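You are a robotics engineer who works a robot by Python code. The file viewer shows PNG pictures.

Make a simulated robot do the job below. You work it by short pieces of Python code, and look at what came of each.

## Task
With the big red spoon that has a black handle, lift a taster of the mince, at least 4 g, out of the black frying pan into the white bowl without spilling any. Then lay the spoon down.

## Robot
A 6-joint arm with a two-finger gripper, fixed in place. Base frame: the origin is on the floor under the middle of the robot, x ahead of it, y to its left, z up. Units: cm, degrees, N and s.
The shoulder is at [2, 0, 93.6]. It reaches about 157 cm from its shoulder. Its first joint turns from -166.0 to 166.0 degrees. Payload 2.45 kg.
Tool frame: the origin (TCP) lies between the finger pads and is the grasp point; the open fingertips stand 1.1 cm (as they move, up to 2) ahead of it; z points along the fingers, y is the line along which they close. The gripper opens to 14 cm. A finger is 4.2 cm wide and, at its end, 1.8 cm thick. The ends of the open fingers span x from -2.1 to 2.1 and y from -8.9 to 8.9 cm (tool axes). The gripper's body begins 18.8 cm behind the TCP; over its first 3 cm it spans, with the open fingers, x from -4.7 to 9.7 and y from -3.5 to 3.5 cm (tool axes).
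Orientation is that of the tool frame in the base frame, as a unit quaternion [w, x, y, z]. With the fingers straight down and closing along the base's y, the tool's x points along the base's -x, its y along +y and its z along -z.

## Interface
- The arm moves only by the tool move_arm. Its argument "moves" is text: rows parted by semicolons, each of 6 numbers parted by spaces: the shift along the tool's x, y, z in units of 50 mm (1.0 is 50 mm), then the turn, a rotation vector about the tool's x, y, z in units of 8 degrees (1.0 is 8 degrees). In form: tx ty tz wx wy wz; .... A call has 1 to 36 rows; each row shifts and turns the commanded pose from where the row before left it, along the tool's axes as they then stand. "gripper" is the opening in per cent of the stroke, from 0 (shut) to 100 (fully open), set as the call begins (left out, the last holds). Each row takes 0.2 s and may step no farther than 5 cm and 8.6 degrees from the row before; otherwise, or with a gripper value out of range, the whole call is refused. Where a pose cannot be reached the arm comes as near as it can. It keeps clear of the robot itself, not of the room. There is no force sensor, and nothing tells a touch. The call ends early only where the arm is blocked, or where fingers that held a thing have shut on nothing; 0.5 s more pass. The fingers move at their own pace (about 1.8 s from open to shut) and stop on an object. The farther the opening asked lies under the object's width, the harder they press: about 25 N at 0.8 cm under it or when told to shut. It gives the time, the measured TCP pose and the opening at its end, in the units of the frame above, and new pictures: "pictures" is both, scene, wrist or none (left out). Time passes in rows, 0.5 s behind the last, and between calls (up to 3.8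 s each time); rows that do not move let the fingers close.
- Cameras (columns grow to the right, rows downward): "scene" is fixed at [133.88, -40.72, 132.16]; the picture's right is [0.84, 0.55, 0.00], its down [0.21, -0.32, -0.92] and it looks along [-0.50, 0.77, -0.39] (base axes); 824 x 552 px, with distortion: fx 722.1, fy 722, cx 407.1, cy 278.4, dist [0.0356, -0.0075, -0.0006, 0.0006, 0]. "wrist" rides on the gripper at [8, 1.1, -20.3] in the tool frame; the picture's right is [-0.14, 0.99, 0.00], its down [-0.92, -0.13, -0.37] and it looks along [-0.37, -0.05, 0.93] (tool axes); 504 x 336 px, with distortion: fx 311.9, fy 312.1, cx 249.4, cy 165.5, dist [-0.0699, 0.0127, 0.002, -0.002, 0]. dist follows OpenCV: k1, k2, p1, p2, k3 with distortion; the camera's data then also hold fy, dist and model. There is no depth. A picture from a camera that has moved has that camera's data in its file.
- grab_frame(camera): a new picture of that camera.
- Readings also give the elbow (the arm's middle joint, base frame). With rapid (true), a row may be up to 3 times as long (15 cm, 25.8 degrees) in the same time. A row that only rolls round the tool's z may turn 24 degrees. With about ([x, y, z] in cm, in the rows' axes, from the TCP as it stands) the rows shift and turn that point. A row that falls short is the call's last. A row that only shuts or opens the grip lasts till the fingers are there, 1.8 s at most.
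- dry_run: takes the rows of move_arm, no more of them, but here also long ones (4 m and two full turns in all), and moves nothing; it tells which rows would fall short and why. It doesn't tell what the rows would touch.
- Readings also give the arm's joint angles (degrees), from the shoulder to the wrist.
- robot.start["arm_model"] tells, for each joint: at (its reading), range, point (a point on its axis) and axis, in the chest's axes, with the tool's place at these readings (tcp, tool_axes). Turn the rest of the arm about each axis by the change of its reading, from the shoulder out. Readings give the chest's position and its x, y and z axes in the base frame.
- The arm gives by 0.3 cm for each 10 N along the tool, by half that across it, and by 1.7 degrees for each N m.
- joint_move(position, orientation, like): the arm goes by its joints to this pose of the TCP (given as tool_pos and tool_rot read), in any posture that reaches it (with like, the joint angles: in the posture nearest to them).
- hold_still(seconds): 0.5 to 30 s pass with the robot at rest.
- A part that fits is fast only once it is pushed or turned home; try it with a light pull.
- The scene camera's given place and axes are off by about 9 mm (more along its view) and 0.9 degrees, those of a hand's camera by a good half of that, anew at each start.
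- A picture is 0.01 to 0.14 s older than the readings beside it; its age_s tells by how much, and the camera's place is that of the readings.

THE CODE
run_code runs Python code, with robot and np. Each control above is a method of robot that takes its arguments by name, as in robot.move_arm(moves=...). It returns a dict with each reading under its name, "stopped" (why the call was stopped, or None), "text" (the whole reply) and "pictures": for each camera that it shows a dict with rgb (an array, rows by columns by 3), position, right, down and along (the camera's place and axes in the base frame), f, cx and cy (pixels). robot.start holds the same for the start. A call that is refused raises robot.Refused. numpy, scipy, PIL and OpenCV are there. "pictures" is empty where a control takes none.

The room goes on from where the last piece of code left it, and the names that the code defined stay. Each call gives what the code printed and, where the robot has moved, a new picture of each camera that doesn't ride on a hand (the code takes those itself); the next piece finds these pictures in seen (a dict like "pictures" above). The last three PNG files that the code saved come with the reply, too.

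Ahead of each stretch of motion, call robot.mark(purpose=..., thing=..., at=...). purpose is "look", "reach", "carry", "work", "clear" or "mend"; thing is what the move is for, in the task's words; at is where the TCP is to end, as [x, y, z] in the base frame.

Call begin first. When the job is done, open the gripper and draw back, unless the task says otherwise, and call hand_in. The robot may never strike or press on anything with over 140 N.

Request:
begin()

```text
The code runs in /workdir/runs/start0.
time: 0.0
tool_pos: [68.26, 3.25, 116.59]
tool_rot: [0.0, 0.0, 1.0, 0.0]
grip_width: 13.99
joint angles: [-2.7, 6.6, 0.0, 103.0, 0.0, 70.4, 2.7]
elbow: [14.63, 0.38, 162.74]
chest position: [0.05, 0.08, 93.57]
chest axes: [[1.0, 0.0, -0.0001], [0.0, 1.0, 0.0], [0.0001, 0.0, 1.0]]
at 0 s; pictures: scene
```

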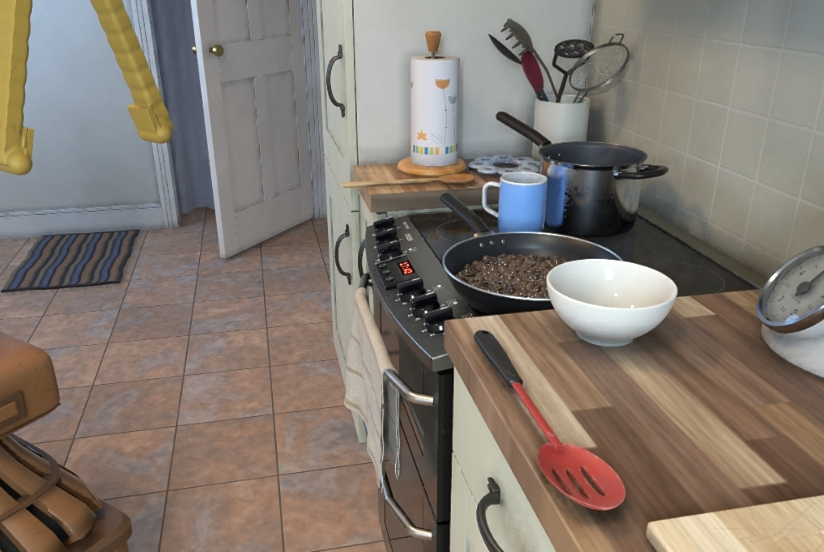

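```python
import numpy as np, cv2
from PIL import Image
s=robot.start
for k,v in s.items():
    if k!='pictures': print(k,':',v)
for c,p in s['pictures'].items():
    print(c,{k:(v if k!='rgb' else v.shape) for k,v in p.items()})
w=robot.grab_frame(camera='wrist')
print(w['text'])
pw=w['pictures']['wrist']
print({k:(v if k!='rgb' else v.shape) for k,v in pw.items()})
Image.fromarray(pw['rgb']).resize((1008,672),Image.LANCZOS).save('w0.png')
ps=s['pictures']['scene']
Image.fromarray(ps['rgb']).crop((400,160,824,552)).resize((1272,1176),Image.LANCZOS).save('s0.png')
```

```text
stopped : None
text : time: 0.0
tool_pos: [68.26, 3.25, 116.59]
tool_rot: [0.0, 0.0, 1.0, 0.0]
grip_width: 13.99
joint angles: [-2.7, 6.6, 0.0, 103.0, 0.0, 70.4, 2.7]
elbow: [14.63, 0.38, 162.74]
chest position: [0.05, 0.08, 93.57]
chest axes: [[1.0, 0.0, -0.0001], [0.0, 1.0, 0.0], [0.0001, 0.0, 1.0]]
time : 0.0
tool_pos : [68.26, 3.25, 116.59]
tool_rot : [0.0, 0.0, 1.0, 0.0]
grip_width : 13.99
joint angles : [-2.7, 6.6, 0.0, 103.0, 0.0, 70.4, 2.7]
elbow : [14.63, 0.38, 162.74]
chest position : [0.05, 0.08, 93.57]
chest axes : [[1.0, 0.0, -0.0001], [0.0, 1.0, 0.0], [0.0001, 0.0, 1.0]]
arm_model : {'at': [-2.75, 6.62, 0.0, 102.97, 0.0, 70.41, 2.74], 'range': [[-164.0, 164.0], [-84.0, 118.0], [0.0, 0.0], [2.0, 147.0], [-164.0, 164.0], [-115.0, 115.0], [-172.0, 172.0]], 'point': [[1.99, 0.0, -21.69], [1.99, 0.0, 0.03], [4.41, 0.11, 20.89], [14.82, 0.61, 69.01], [32.99, 1.48, 67.64], [68.19, 3.17, 55.1], [68.19, 3.17, 48.1]], 'axis': [[0.0001, 0.0, -1.0], [-0.0479, 0.9988, 0.0], [0.0, 0.0, 0.0], [-0.0479, 0.9988, 0.0], [0.9411, 0.0452, -0.3352], [-0.048, 0.9988, 0.0], [0.0001, 0.0, -1.0]], 'slides': [False, False, False, False, False, False, False], 'tcp': [68.19, 3.17, 23.1], 'tool_axes': [[-1.0, -0.0001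, -0.0001], [-0.0001, 1.0, 0.0], [0.0001, 0.0, -1.0]]}
scene {'position': array([133.88, -40.72, 132.16]), 'right': array([0.8381, 0.5455, 0.    ]), 'down': array([ 0.211 , -0.3243, -0.9221]), 'along': array([-0.503 ,  0.7729, -0.3869]), 'f': 722.1, 'cx': 407.1, 'cy': 278.4, 'fy': 722.0, 'dist': array([ 0.0356, -0.0075, -0.0006,  0.0006,  0.    ]), 'model': 'radial', 'age_s': 0.029, 'rgb': (552, 824, 3)}
wrist {'position': array([ 60.  ,   4.16, 136.94]), 'right': array([1.369e-01, 9.906e-01, 4.000e-04]), 'down': array([ 0.9211, -0.1275,  0.368 ]), 'along': array([ 0.3646, -0.05  , -0.9298]), 'f': 311.9, 'cx': 249.4, 'cy': 165.5, 'fy': 312.1, 'dist': array([-0.0699,  0.0127,  0.002 , -0.002 ,  0.    ]), 'model': 'radial', 'age_s': 0.036, 'rgb': (336, 504, 3)}
taken
{'position': array([ 60.  ,   4.16, 136.94]), 'right': array([1.369e-01, 9.906e-01, 4.000e-04]), 'down': array([ 0.9211, -0.1275,  0.368 ]), 'along': array([ 0.3646, -0.05  , -0.9298]), 'f': 311.9, 'cx': 249.4, 'cy': 165.5, 'fy': 312.1, 'dist': array([-0.0699,  0.0127,  0.002 , -0.002 ,  0.    ]), 'model': 'radial', 'age_s': 0.036, 'rgb': (336, 504, 3)}
at 0 s; pictures: w0.png, s0.png
```

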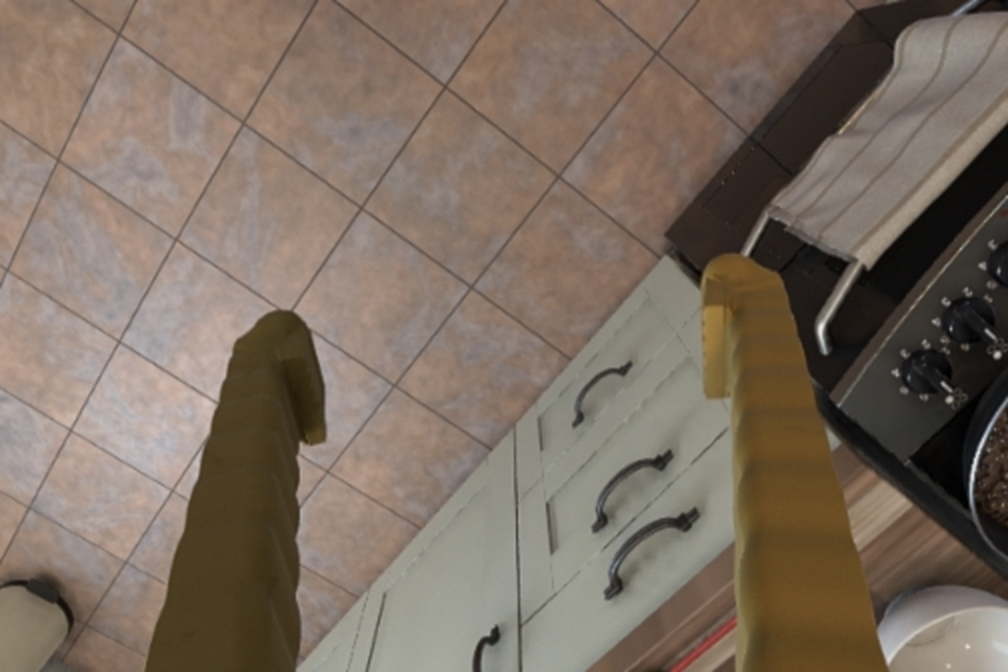

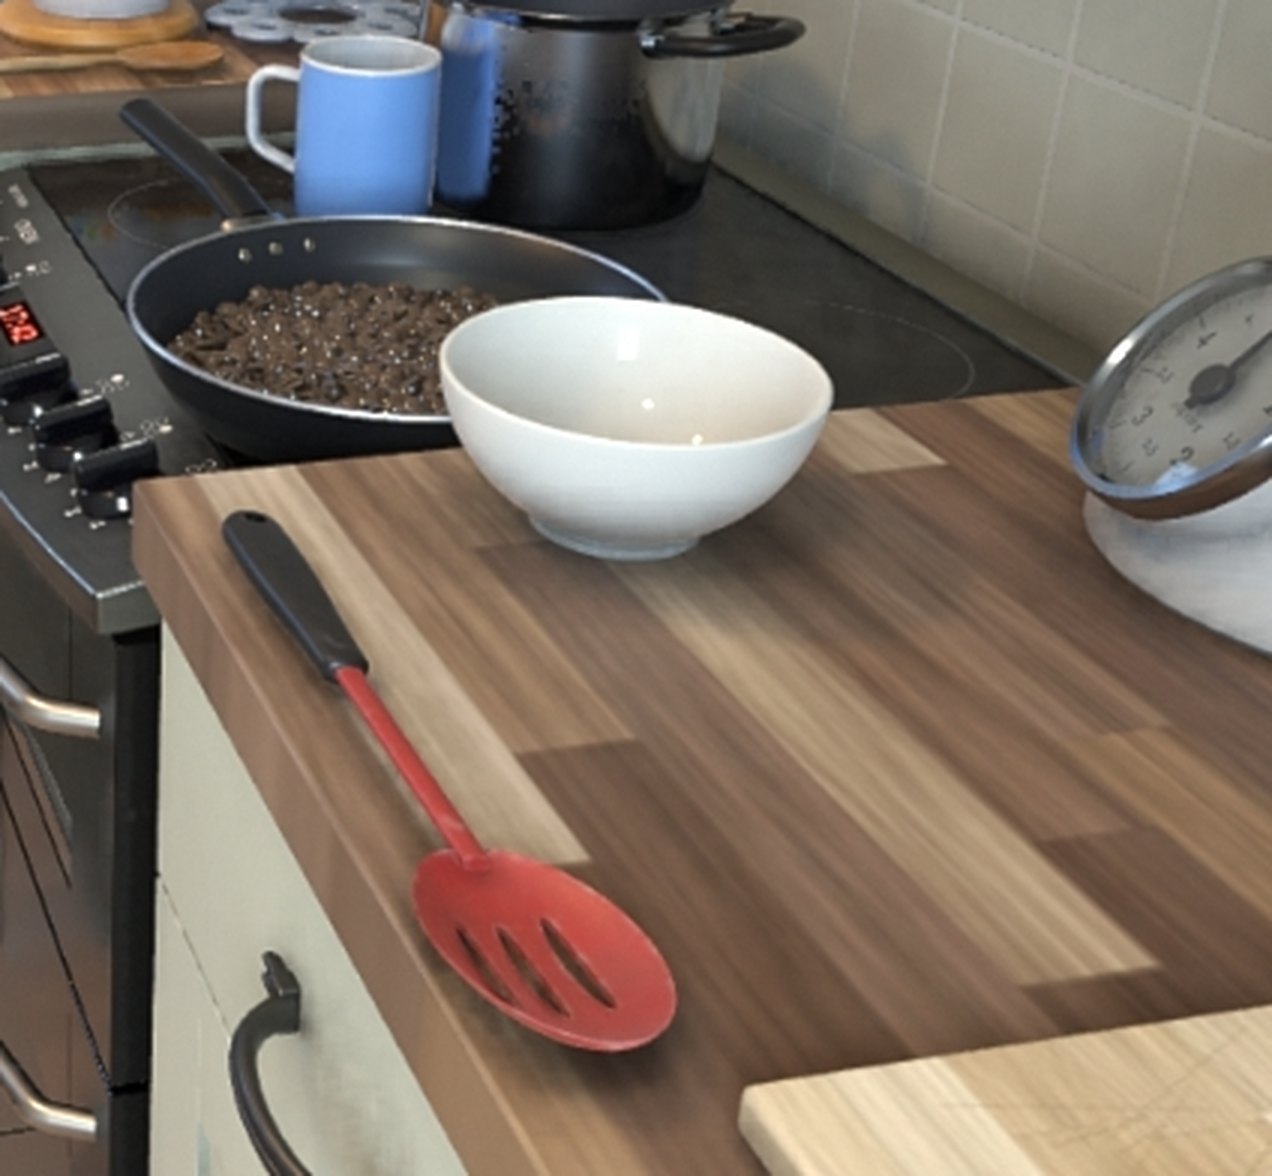

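```python
from scipy.spatial.transform import Rotation as Rot
from scipy.optimize import least_squares
np.set_printoptions(precision=2,suppress=True)
def K(p): return np.array([[p['f'],0,p['cx']],[0,p['fy'],p['cy']],[0,0,1.]])
def RC(p): return np.array([p['right'],p['down'],p['along']])
def ray(p,u,v):
    x=cv2.undistortPoints(np.array([[[u,v]]],float),K(p),np.array(p['dist']))[0,0]
    d=RC(p).T@np.array([x[0],x[1],1]); return d/np.linalg.norm(d)
def onz(p,u,v,z):
    d=ray(p,u,v); o=np.array(p['position']); return o+d*(z-o[2])/d[2]
def proj(p,X):
    X=np.atleast_2d(np.array(X,float)); c=(X-np.array(p['position']))@RC(p).T
    return cv2.projectPoints(c,np.zeros(3),np.zeros(3),K(p),np.array(p['dist']))[0][:,0]
def tri(obs):
    A=np.zeros((3,3));b=np.zeros(3)
    for p,u,v in obs:
        d=ray(p,u,v);M=np.eye(3)-np.outer(d,d);A+=M;b+=M@np.array(p['position'])
    X=np.linalg.solve(A,b)
    return X,[np.round(proj(p,X)[0]-[u,v],1) for p,u,v in obs]
def zoom(p,box,sc,name,pts=None,lines=None,grid=None,gain=1):
    x0,y0,x1,y1=box
    im=p['rgb'][y0:y1,x0:x1]
    if gain!=1: im=(255*(im/255.)**(1/gain)).astype(np.uint8)
    im=cv2.resize(im,None,fx=sc,fy=sc,interpolation=cv2.INTER_CUBIC).copy()
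    f=lambda q:(int(round((q[0]-x0+.5)*sc-.5)),int(round((q[1]-y0+.5)*sc-.5)))
    if grid:
        for x in range(-(-x0//grid)*grid,x1,grid):
            X=f((x,0))[0]; cv2.line(im,(X,0),(X,12),(255,255,0),1); cv2.putText(im,str(x),(X+2,24),0,.4,(255,255,0),1)
            for y in range(-(-y0//grid)*grid,y1,grid): cv2.drawMarker(im,f((x,y)),(255,255,0),cv2.MARKER_CROSS,5,1)
        for y in range(-(-y0//grid)*grid,y1,grid):
            Y=f((0,y))[1]; cv2.line(im,(0,Y),(12,Y),(255,255,0),1); cv2.putText(im,str(y),(14,Y+4),0,.4,(255,255,0),1)
    if pts is not None:
        for q in pts: cv2.circle(im,f(q),2,(0,255,0),-1)
    if lines is not None:
        for L in lines: cv2.polylines(im,[np.array([f(q) for q in L],np.int32)],False,(0,255,255),1,cv2.LINE_AA)
    Image.fromarray(im).save(name)
S0=ps; W0=pw
zoom(W0,(340,80,504,336),5,'a.png',grid=20,gain=1.5)
zoom(S0,(350,220,530,440),6,'b.png',grid=20,gain=1.3)
zoom(S0,(450,320,650,530),6,'c.png',grid=20)
```

```text
at 0 s; pictures: a.png, b.png, c.png
```

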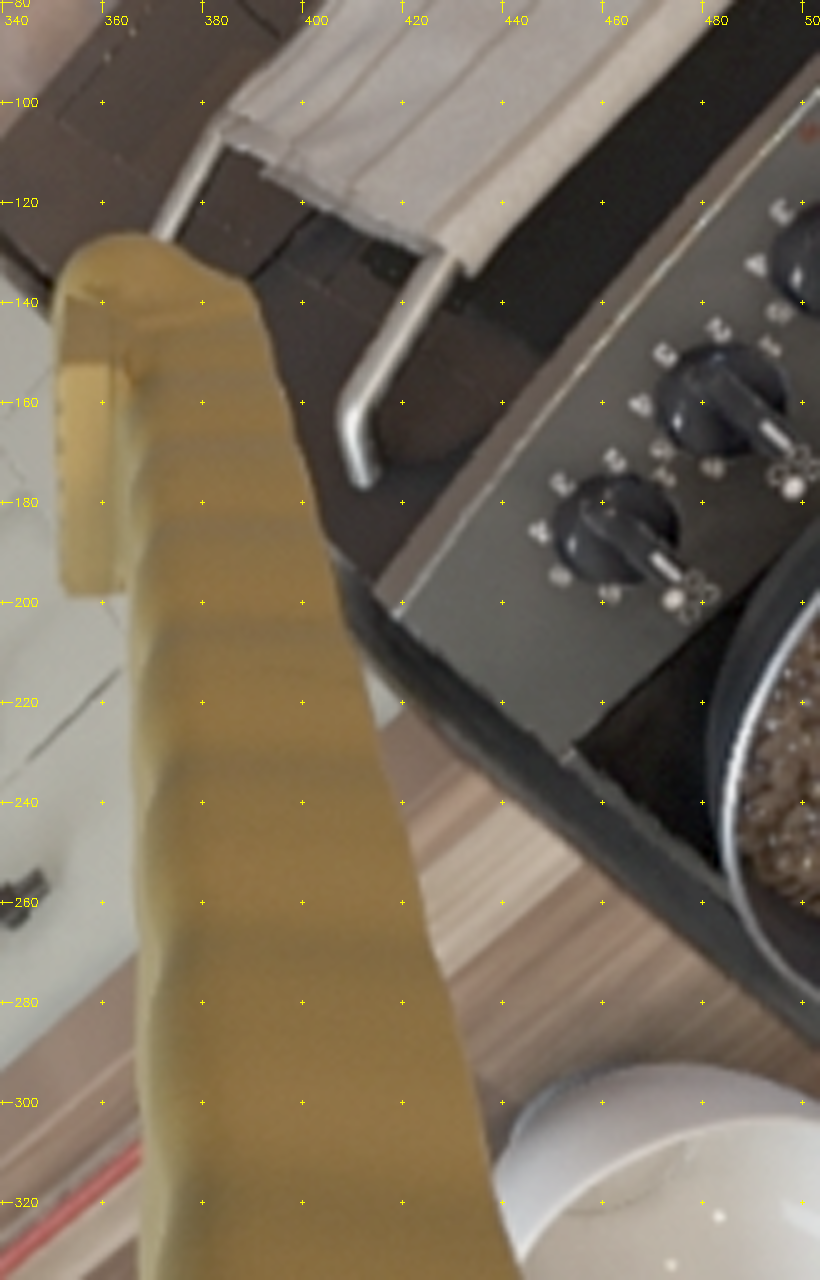

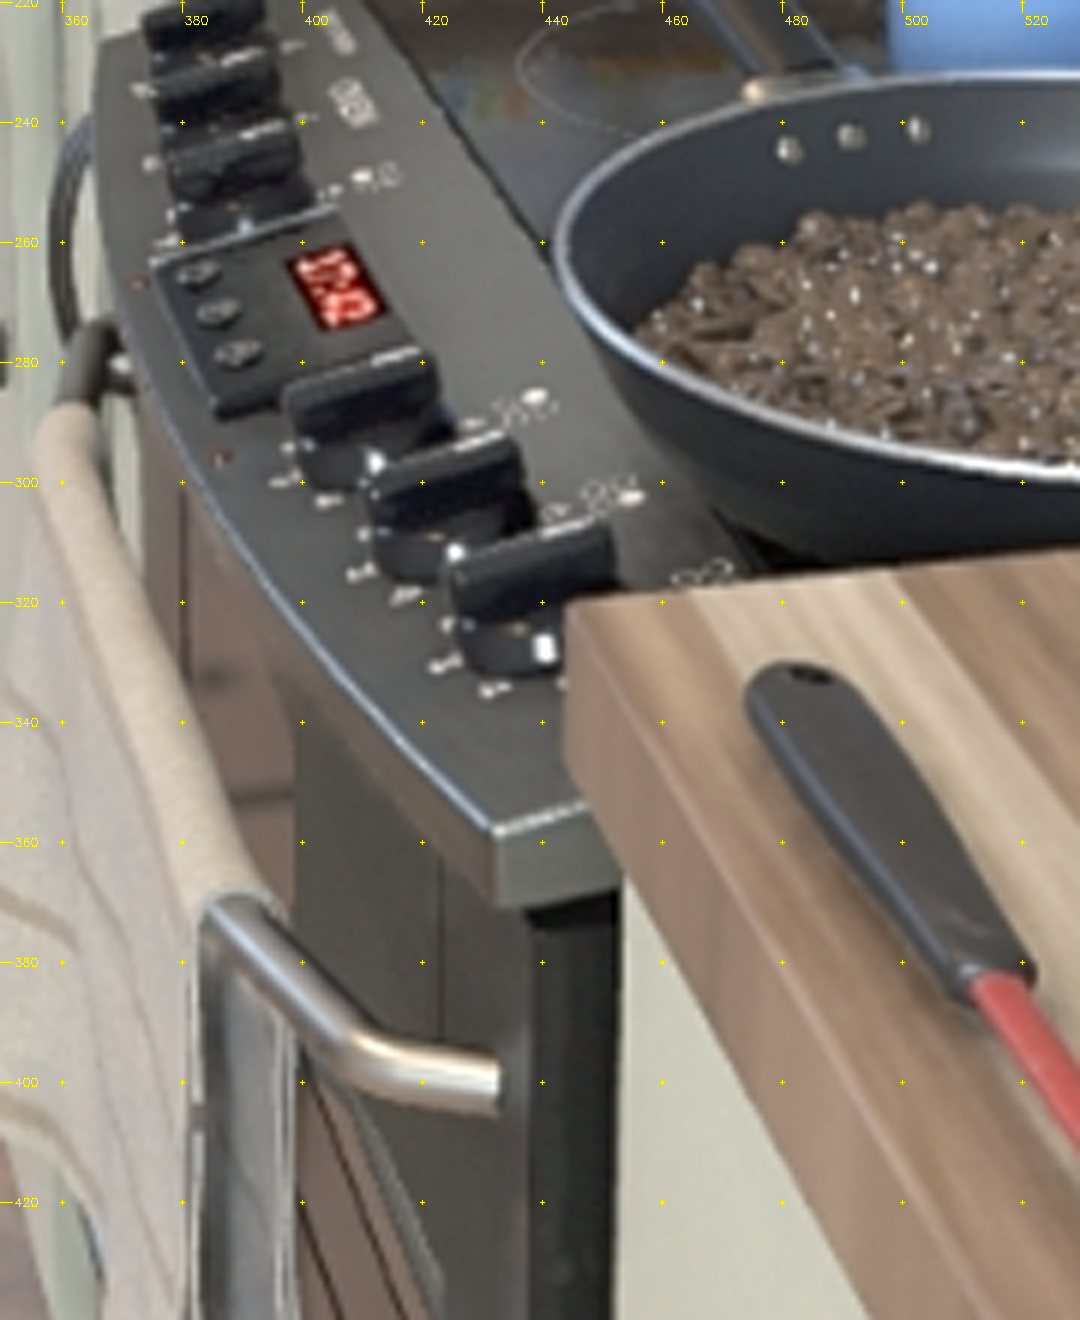

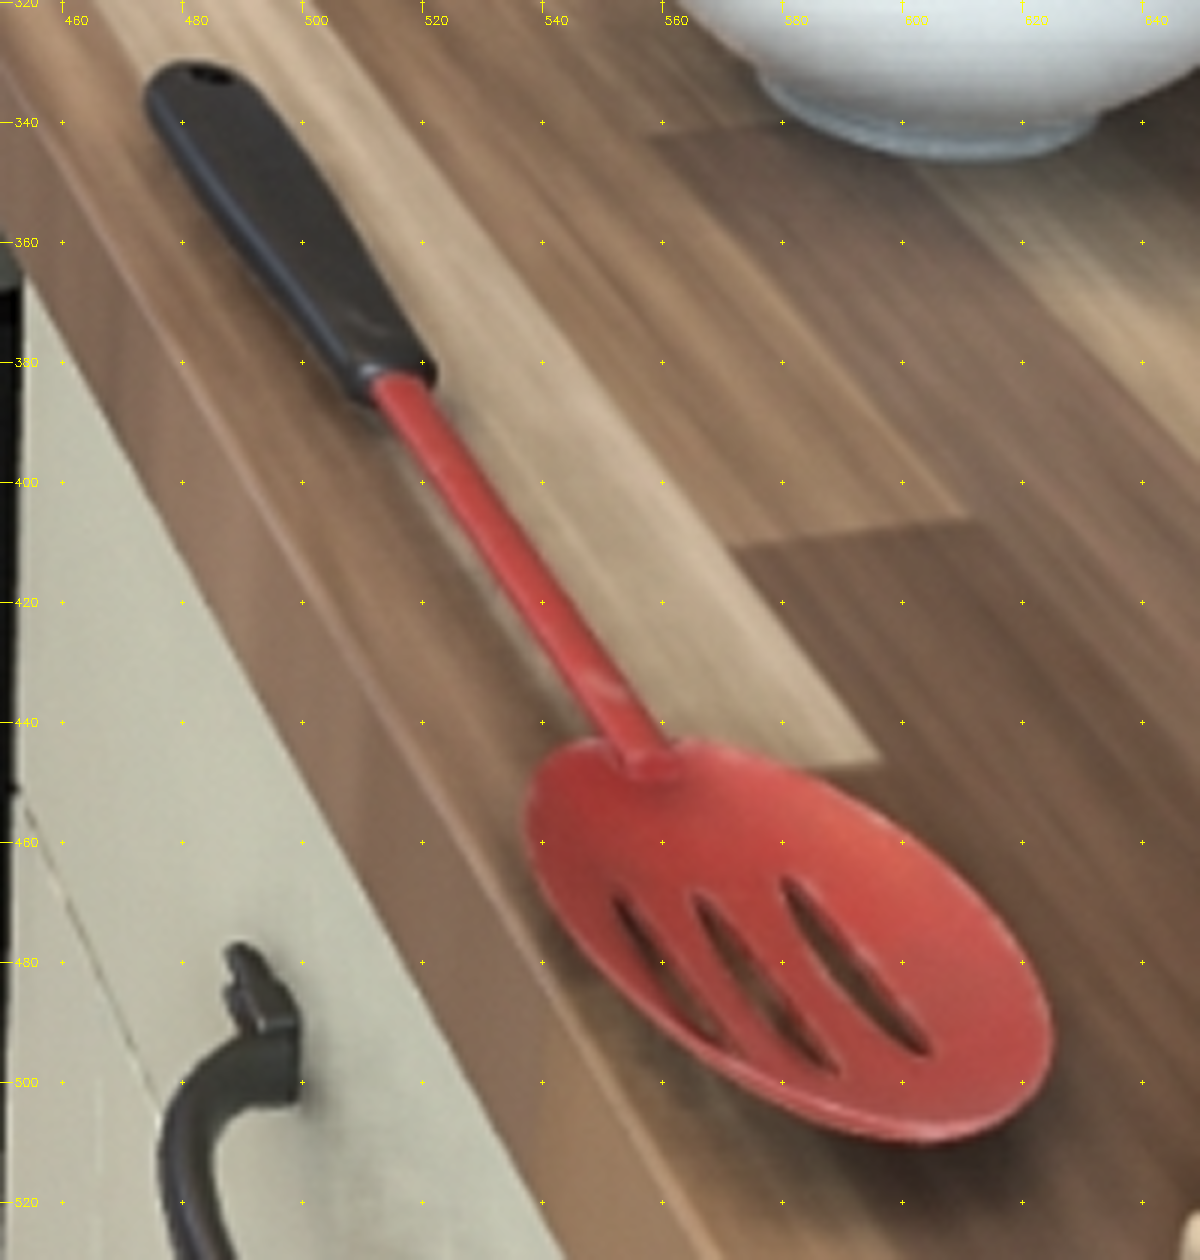

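```python
for n,a,b in [('panel corner',(432.5,358),(419,203)),('dot2',(455,302.5),(498.5,177)),('bar end',(433,401),(412.5,176)),('lamp',(386,296),(501,106)),('light strip R',(498,315),(455.5,251)),('light strip L',(464,318),(440,238)),('drawer handle',(489,477),(349,256))]:
    print(n,*tri([(S0,*a),(W0,*b)]))
for z in (90,91,92):
  print(z)
  for n,a,dz in [('corner',(445,320),0),('edge',(568,529),0),('back',(758,290),0),('hend',(482,331),1),('neck',(516,383),1.3),('bowlstart',(558,446),2),('tip',(612,508),2.5),('bowl foot',(609,346),0)]:
    print(n,onz(S0,*a,z+dz))
```

```text
panel corner [91.34 31.53 86.1 ] [array([ 3.2, -3.2]), array([-2.8, -1.8])]
dot2 [87.02 44.99 87.92] [array([ 2.6, -3.1]), array([-3.3, -1.9])]
bar end [89.91 34.33 77.54] [array([ 3.3, -3.1]), array([-2.7, -1.6])]
lamp [74.61 45.05 85.9 ] [array([ 2.8, -2.9]), array([-3.7, -1.7])]
light strip R [98.33 35.71 92.45] [array([ 2.2, -2.7]), array([-2.3, -1.7])]
light strip L [95.11 32.57 92.41] [array([ 2.2, -2.5]), array([-2.2, -1.5])]
drawer handle [105.88  19.67  80.9 ] [array([ 3.3, -3. ]), array([-1.9, -1.4])]
90
corner [91.06 34.29 90.  ]
edge [119.26   6.01  90.  ]
back [123.82  67.43  90.  ]
hend [97.55 32.33 91.  ]
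neck [106.69  22.74  91.3 ]
bowlstart [115.17  13.57  92.  ]
tip [122.19   7.46  92.5 ]
bowl foot [111.62  39.02  90.  ]
91
corner [92.08 32.51 91.  ]
edge [119.61   4.9   91.  ]
back [124.06  64.86  91.  ]
hend [98.43 30.55 92.  ]
neck [107.35  21.19  92.3 ]
bowlstart [115.64  12.21  93.  ]
tip [122.48   6.24  93.5 ]
bowl foot [112.15  37.13  91.  ]
92
corner [93.1  30.73 92.  ]
edge [119.96   3.8   92.  ]
back [124.3  62.3  92. ]
hend [99.32 28.78 93.  ]
neck [108.02  19.63  93.3 ]
bowlstart [116.1   10.86  94.  ]
tip [122.78   5.03  94.5 ]
bowl foot [112.67  35.24  92.  ]
at 0 s; pictures: none, as the robot has not moved
```

```python
fr=[robot.grab_frame(camera='scene')['pictures']['scene'] for i in range(4)]
S0a=dict(S0); S0a['rgb']=np.mean([f['rgb'] for f in fr]+[S0['rgb']],0).astype(np.uint8)
print([np.abs(f['rgb'].astype(int)-S0['rgb']).mean() for f in fr])
def pose(r): 
    q=r['tool_rot']; return np.array(r['tool_pos'],float),Rot.from_quat([q[1],q[2],q[3],q[0]]).as_matrix()
P0,R0=pose(s)
L=[]
for sg in (1,-1):
    for yy in (7,8.9):
        L.append(proj(S0,[P0+R0@np.array([x,sg*yy,z]) for x,z in [(-2.1,-2),(-2.1,1.1),(2.1,1.1),(2.1,-2)]]))
zoom(S0a,(0,60,200,200),6,'a.png',lines=L,grid=20)
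zoom(S0a,(430,185,690,355),5,'b.png',grid=20,gain=1.3)
L=[]
for sg in (1,-1):
    for yy in (7,8.9):
        L.append(proj(W0,[P0+R0@np.array([x,sg*yy,z]) for x,z in [(-2.1,-2),(-2.1,1.1),(2.1,1.1),(2.1,-2)]]))
zoom(W0,(90,100,420,260),4,'c.png',lines=L,grid=20,gain=1.5)
```

```text
[np.float64(0.8603555473476854), np.float64(0.8585476173725435), np.float64(0.8598938546503447), np.float64(0.8602705372637306)]
at 0 s; pictures: a.png, b.png, c.png
```

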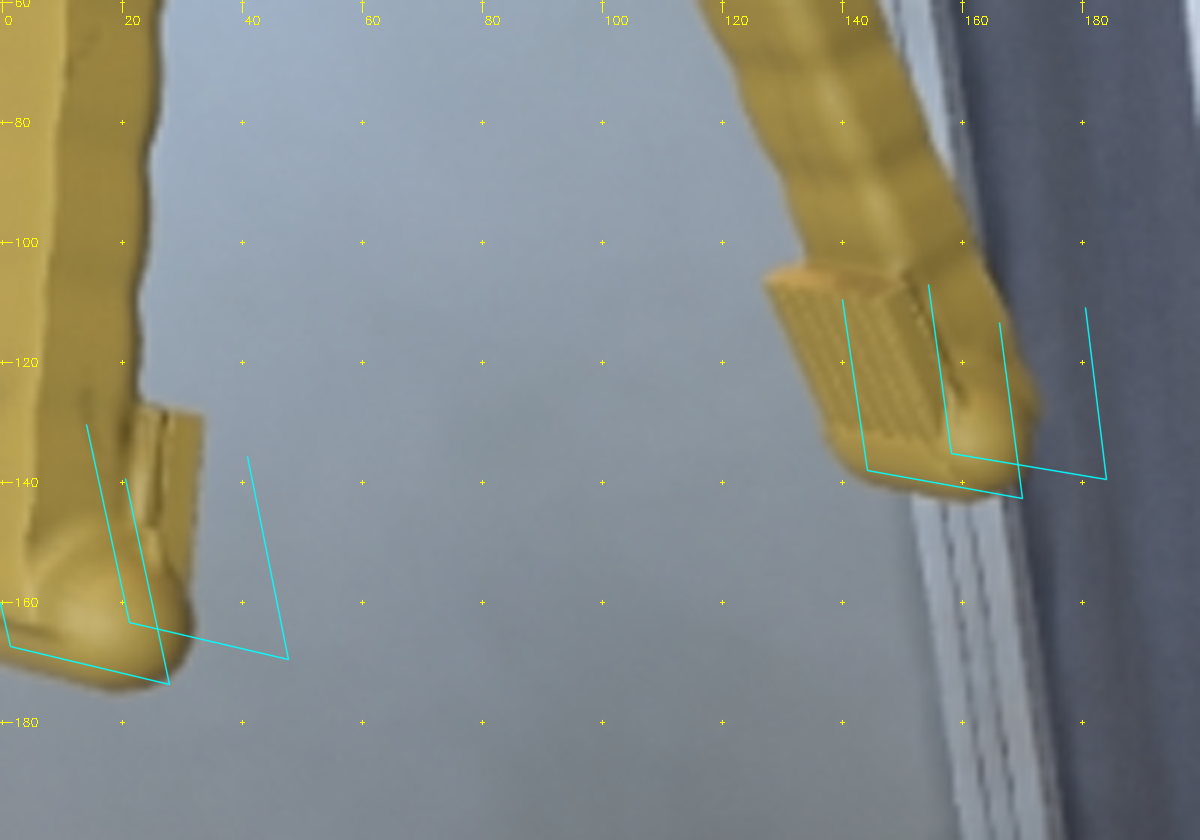

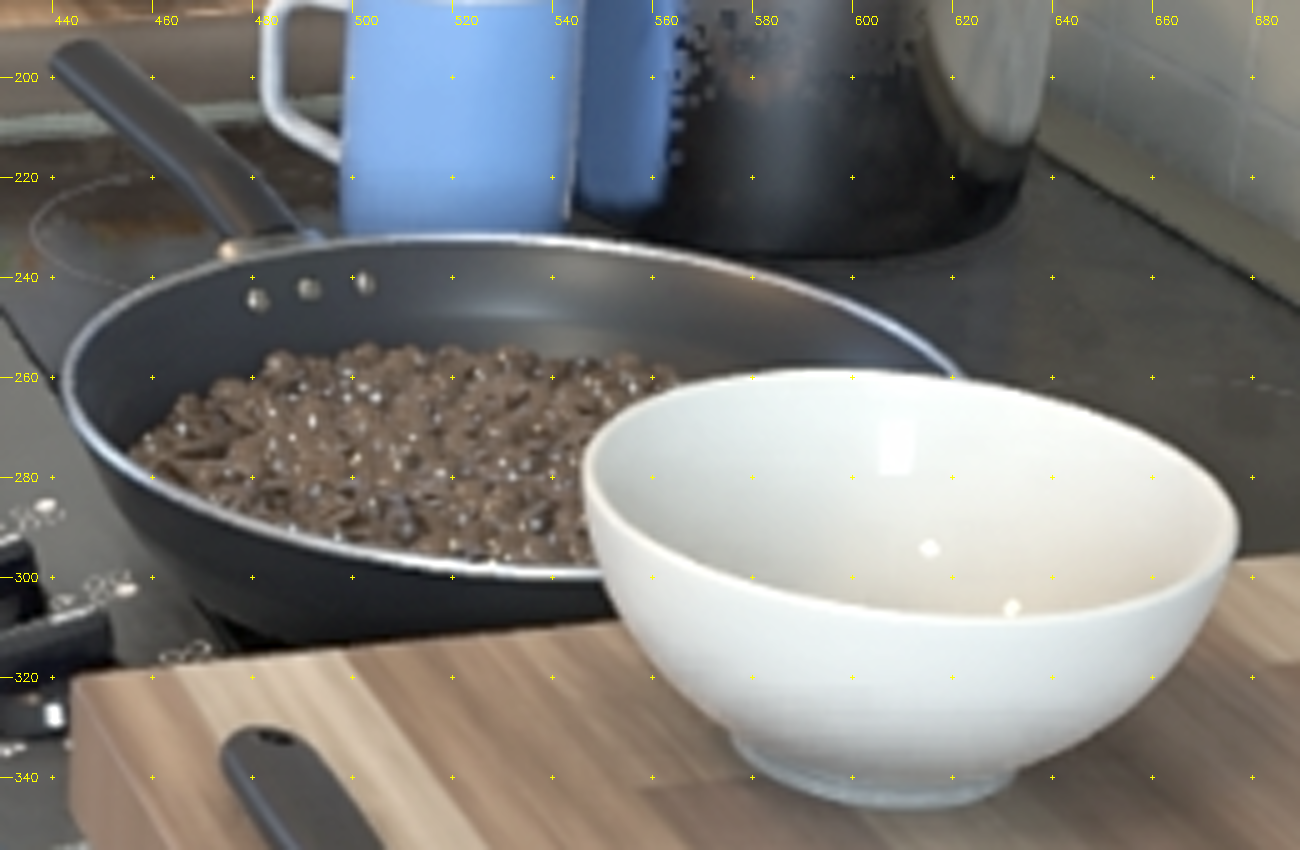

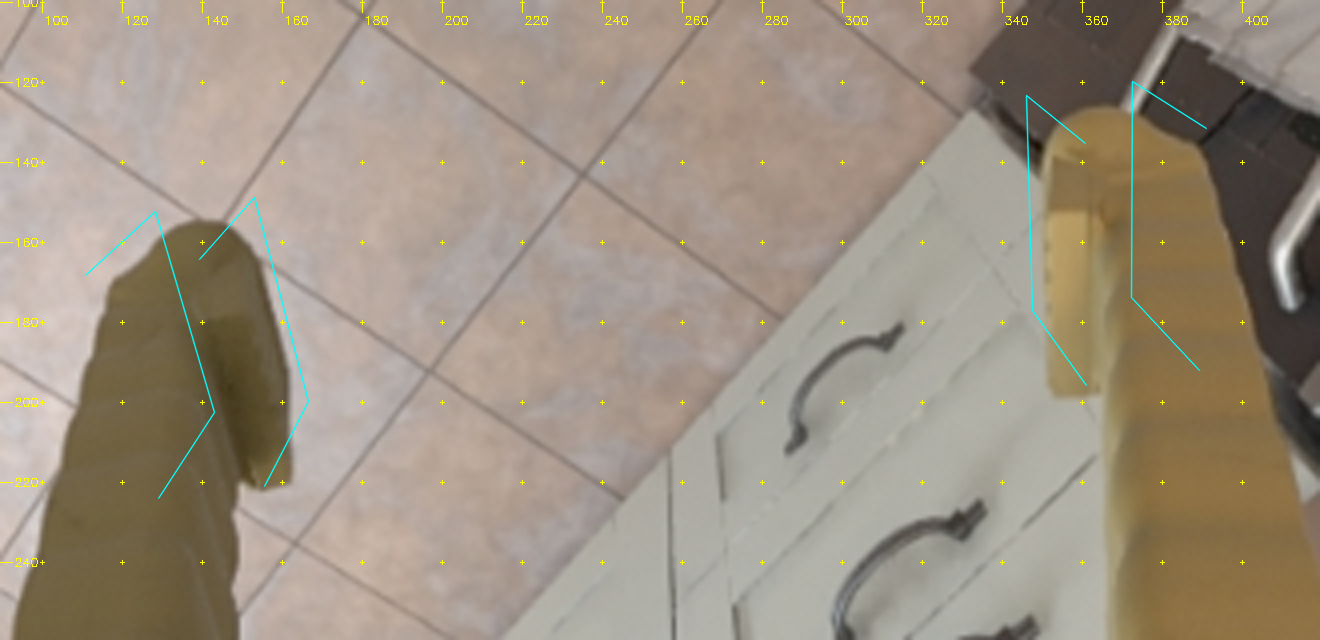

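```python
def circ(c,r,n=90): 
    t=np.linspace(0,2*np.pi,n); return np.c_[c[0]+r*np.cos(t),c[1]+r*np.sin(t),np.full(n,c[2])]
def z2p(box,sc,pts): return [((x+.5)/sc-.5+box[0],(y+.5)/sc-.5+box[1]) for x,y in pts]
panS=z2p((430,185),5,[(66,385),(90,335),(150,291),(220,265),(350,243),(480,238),(600,246),(720,266),(830,297),(900,332),(950,370),(85,430),(130,470),(220,515),(340,549),(480,569),(580,574)])
panW=z2p((340,80),5,[(815,600),(775,665),(742,745),(728,820),(735,890),(765,950),(810,992)])
bowlS=z2p((430,185),5,[(587,470),(610,425),(680,390),(800,373),(900,375),(1000,388),(1100,415),(1190,462),(1234,525),(1200,582),(1120,611),(1000,622),(870,613),(750,588),(650,548),(600,505)])
bowlW=z2p((340,80),5,[(522,1250),(560,1200),(620,1157),(700,1128),(770,1120),(815,1123)])
def fitc(obs,x0):
    def f(x): return [np.linalg.norm(onz(p,u,v,x[2])[:2]-x[:2])-x[3] for p,pts in obs for u,v in pts]
    r=least_squares(f,x0); return r.x,np.std(r.fun)
pan,e=fitc([(S0,panS),(W0,panW)],[96,52,95,13]);print(pan,e)
bowl,e=fitc([(S0,bowlS),(W0,bowlW)],[111,39,99,8]);print(bowl,e)
# wrist camera in tool frame
cT=R0.T@(np.array(W0['position'])-P0); cR=RC(W0)@R0
print(cT,cR)
def wcam(P,R):
    p=dict(W0); p['position']=P+R@cT; M=cR@R.T; p['right'],p['down'],p['along']=M; return p
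RD=np.diag([-1.,1,-1])
def ori(yaw,pitch=0,roll=0):
    # yaw: heading of the spoon (tool -x); pitch>0: its tip down; roll about its length
    return Rot.from_euler('ZYX',[yaw,pitch,roll],degrees=True).as_matrix()@RD
for P,y in [((86,18,117),-10),((88,20,117),-12),((90,20,117),-15),((92,20,116),-20),((100,22,110),-35)]:
    c=wcam(np.array(P),ori(y)); a=proj(c,circ(pan[:3],pan[3])); b=proj(c,circ(bowl[:3],bowl[3]))
    print(P,y,a.min(0),a.max(0),b.min(0),b.max(0),proj(c,[[99.3,28.8,93],[108,19.6,93.3],[122.8,5,94.5]]).ravel())
```

```text
[94.89 54.26 92.53 13.46] 0.4556975959362157
[111.73  36.97  99.36   7.15] 0.44218878997853134
[  8.26   0.91 -20.35] [[-0.14  0.99 -0.  ]
 [-0.92 -0.13 -0.37]
 [-0.36 -0.05  0.93]]
(86, 18, 117) -10 [414.08 -10.45] [588.58 173.61] [377.48 197.42] [471.37 278.14] [343.82 166.14 300.47 228.99 244.58 317.36]
(88, 20, 117) -12 [399.16 -32.32] [577.95 159.16] [366.95 183.77] [462.93 267.65] [330.49 155.68 289.81 221.23 238.06 312.68]
(90, 20, 117) -15 [395.55 -64.51] [579.63 137.01] [370.53 162.54] [468.83 251.05] [329.42 139.96 291.77 209.44 244.54 305.51]
(92, 20, 116) -20 [ 390.37 -112.45] [586.35 108.3 ] [378.48 136.52] [481.9  232.77] [329.17 123.15 296.58 199.04 256.9  302.21]
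(100, 22, 110) -35 [ 318.36 -340.85] [588.91  10.54] [366.81  42.74] [501.08 179.1 ] [289.99  72.52 279.56 173.71 270.78 302.82]
at 0 s; pictures: none, as the robot has not moved
```

```python
from scipy.spatial.transform import Slerp
CP,CR=P0.copy(),R0.copy()
def rows_of(poses,P=None,R=None):
    P=CP.copy() if P is None else P; R=CR.copy() if R is None else R; out=[]
    for p,r in poses:
        t=R.T@(np.array(p)-P)/5; w=Rot.from_matrix(R.T@r).as_rotvec(degrees=True)/8
        out.append(np.r_[t,w]); P,R=np.array(p,float),r
    return np.array(out)
def txt(rows): return '; '.join(' '.join('%.5f'%x for x in r) for r in rows)
LOG=[]
def go(poses,gripper=None,pictures='both'):
    global CP,CR
    rows=rows_of(poses)
    assert np.linalg.norm(rows[:,:3],axis=1).max()<=1.0 and np.linalg.norm(rows[:,3:],axis=1).max()<=1.07,(np.linalg.norm(rows[:,:3],axis=1).max(),np.linalg.norm(rows[:,3:],axis=1).max())
    kw=dict(moves=txt(rows))
    if pictures: kw['pictures']=pictures
    if gripper is not None: kw['gripper']=gripper
    r=robot.move_arm(**kw)
    CP,CR=np.array(poses[-1][0],float),poses[-1][1]
    P,R=pose(r)
    print('t',r['time'],'stopped',r['stopped'],'pos',P,'err',P-CP,'roterr',Rot.from_matrix(CR.T@R).as_rotvec(degrees=True),'grip',r['grip_width'],'q',r['joint angles'])
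    if r['stopped']: print(r['text'])
    LOG.append(r); return r
def ease(n): 
    t=np.arange(1,n+1)/n; return (1-np.cos(np.pi*t))/2
def line(P1,R1,n,P=None,R=None):
    P=CP if P is None else P; R=CR if R is None else R
    sl=Slerp([0,1],Rot.from_matrix([R,R1]))
    return [(P+(np.array(P1)-P)*u,sl(min(u,1)).as_matrix()) for u in ease(n)]
robot.mark(purpose='reach',thing='big red spoon with the black handle',at=[105,22.7,94])
r1=go(line([87,17,115],ori(-14),9),gripper=45)
W1=r1['pictures']['wrist'];S1=r1['pictures']['scene']
zoom(W1,(0,0,504,336),3,'a.png',grid=40,gain=1.2)
```

```text
t 2.4 stopped None pos [ 86.95  16.82 115.08] err [-0.05 -0.18  0.08] roterr [ 0.11 -0.01  0.01] grip 6.31 q [-11.3, 23.3, 0.0, 81.0, -0.1, 75.8, 25.3]
at 2 s; pictures: scene, a.png
```

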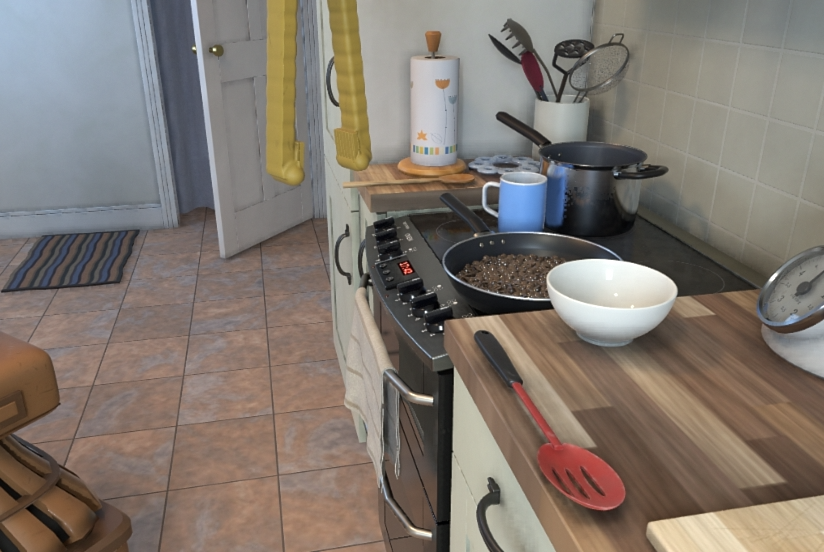

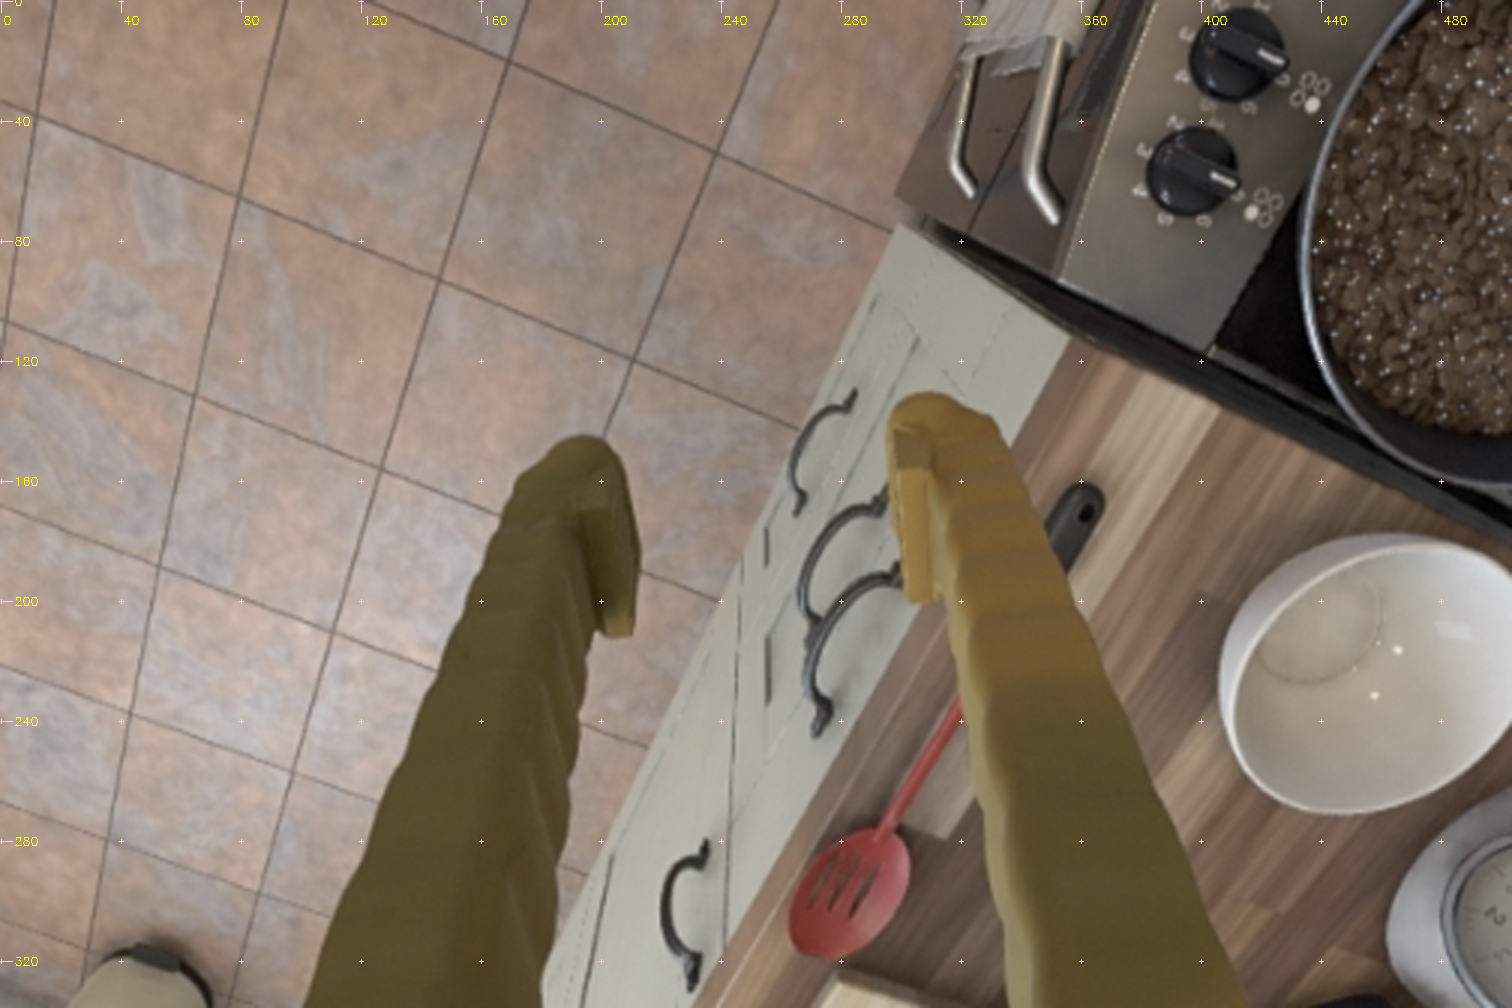

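```python
def avg(cam,n=4):
    fr=[robot.grab_frame(camera=cam)['pictures'][cam] for i in range(n)]
    p=dict(fr[0]); p['rgb']=np.mean([f['rgb'] for f in fr],0).round().astype(np.uint8); return p
W1a=avg('wrist'); S1a=avg('scene')
P1,R1=pose(r1)
print(R1.T@(W1['position']-P1),RC(W1)@R1,W1a['position'],W1['position'])
zoom(W1a,(250,220,370,336),10,'a.png',grid=10,gain=1.3)
zoom(W1a,(330,20,470,200),7,'b.png',grid=10,gain=1.3)
zoom(S1a,(250,100,390,200),8,'c.png',grid=10)
```

```text
[  8.07   1.24 -20.24] [[-0.14  0.99  0.  ]
 [-0.92 -0.13 -0.37]
 [-0.36 -0.05  0.93]] [ 79.43  20.02 135.32] [ 79.43  20.02 135.32]
at 2 s; pictures: a.png, b.png, c.png
```

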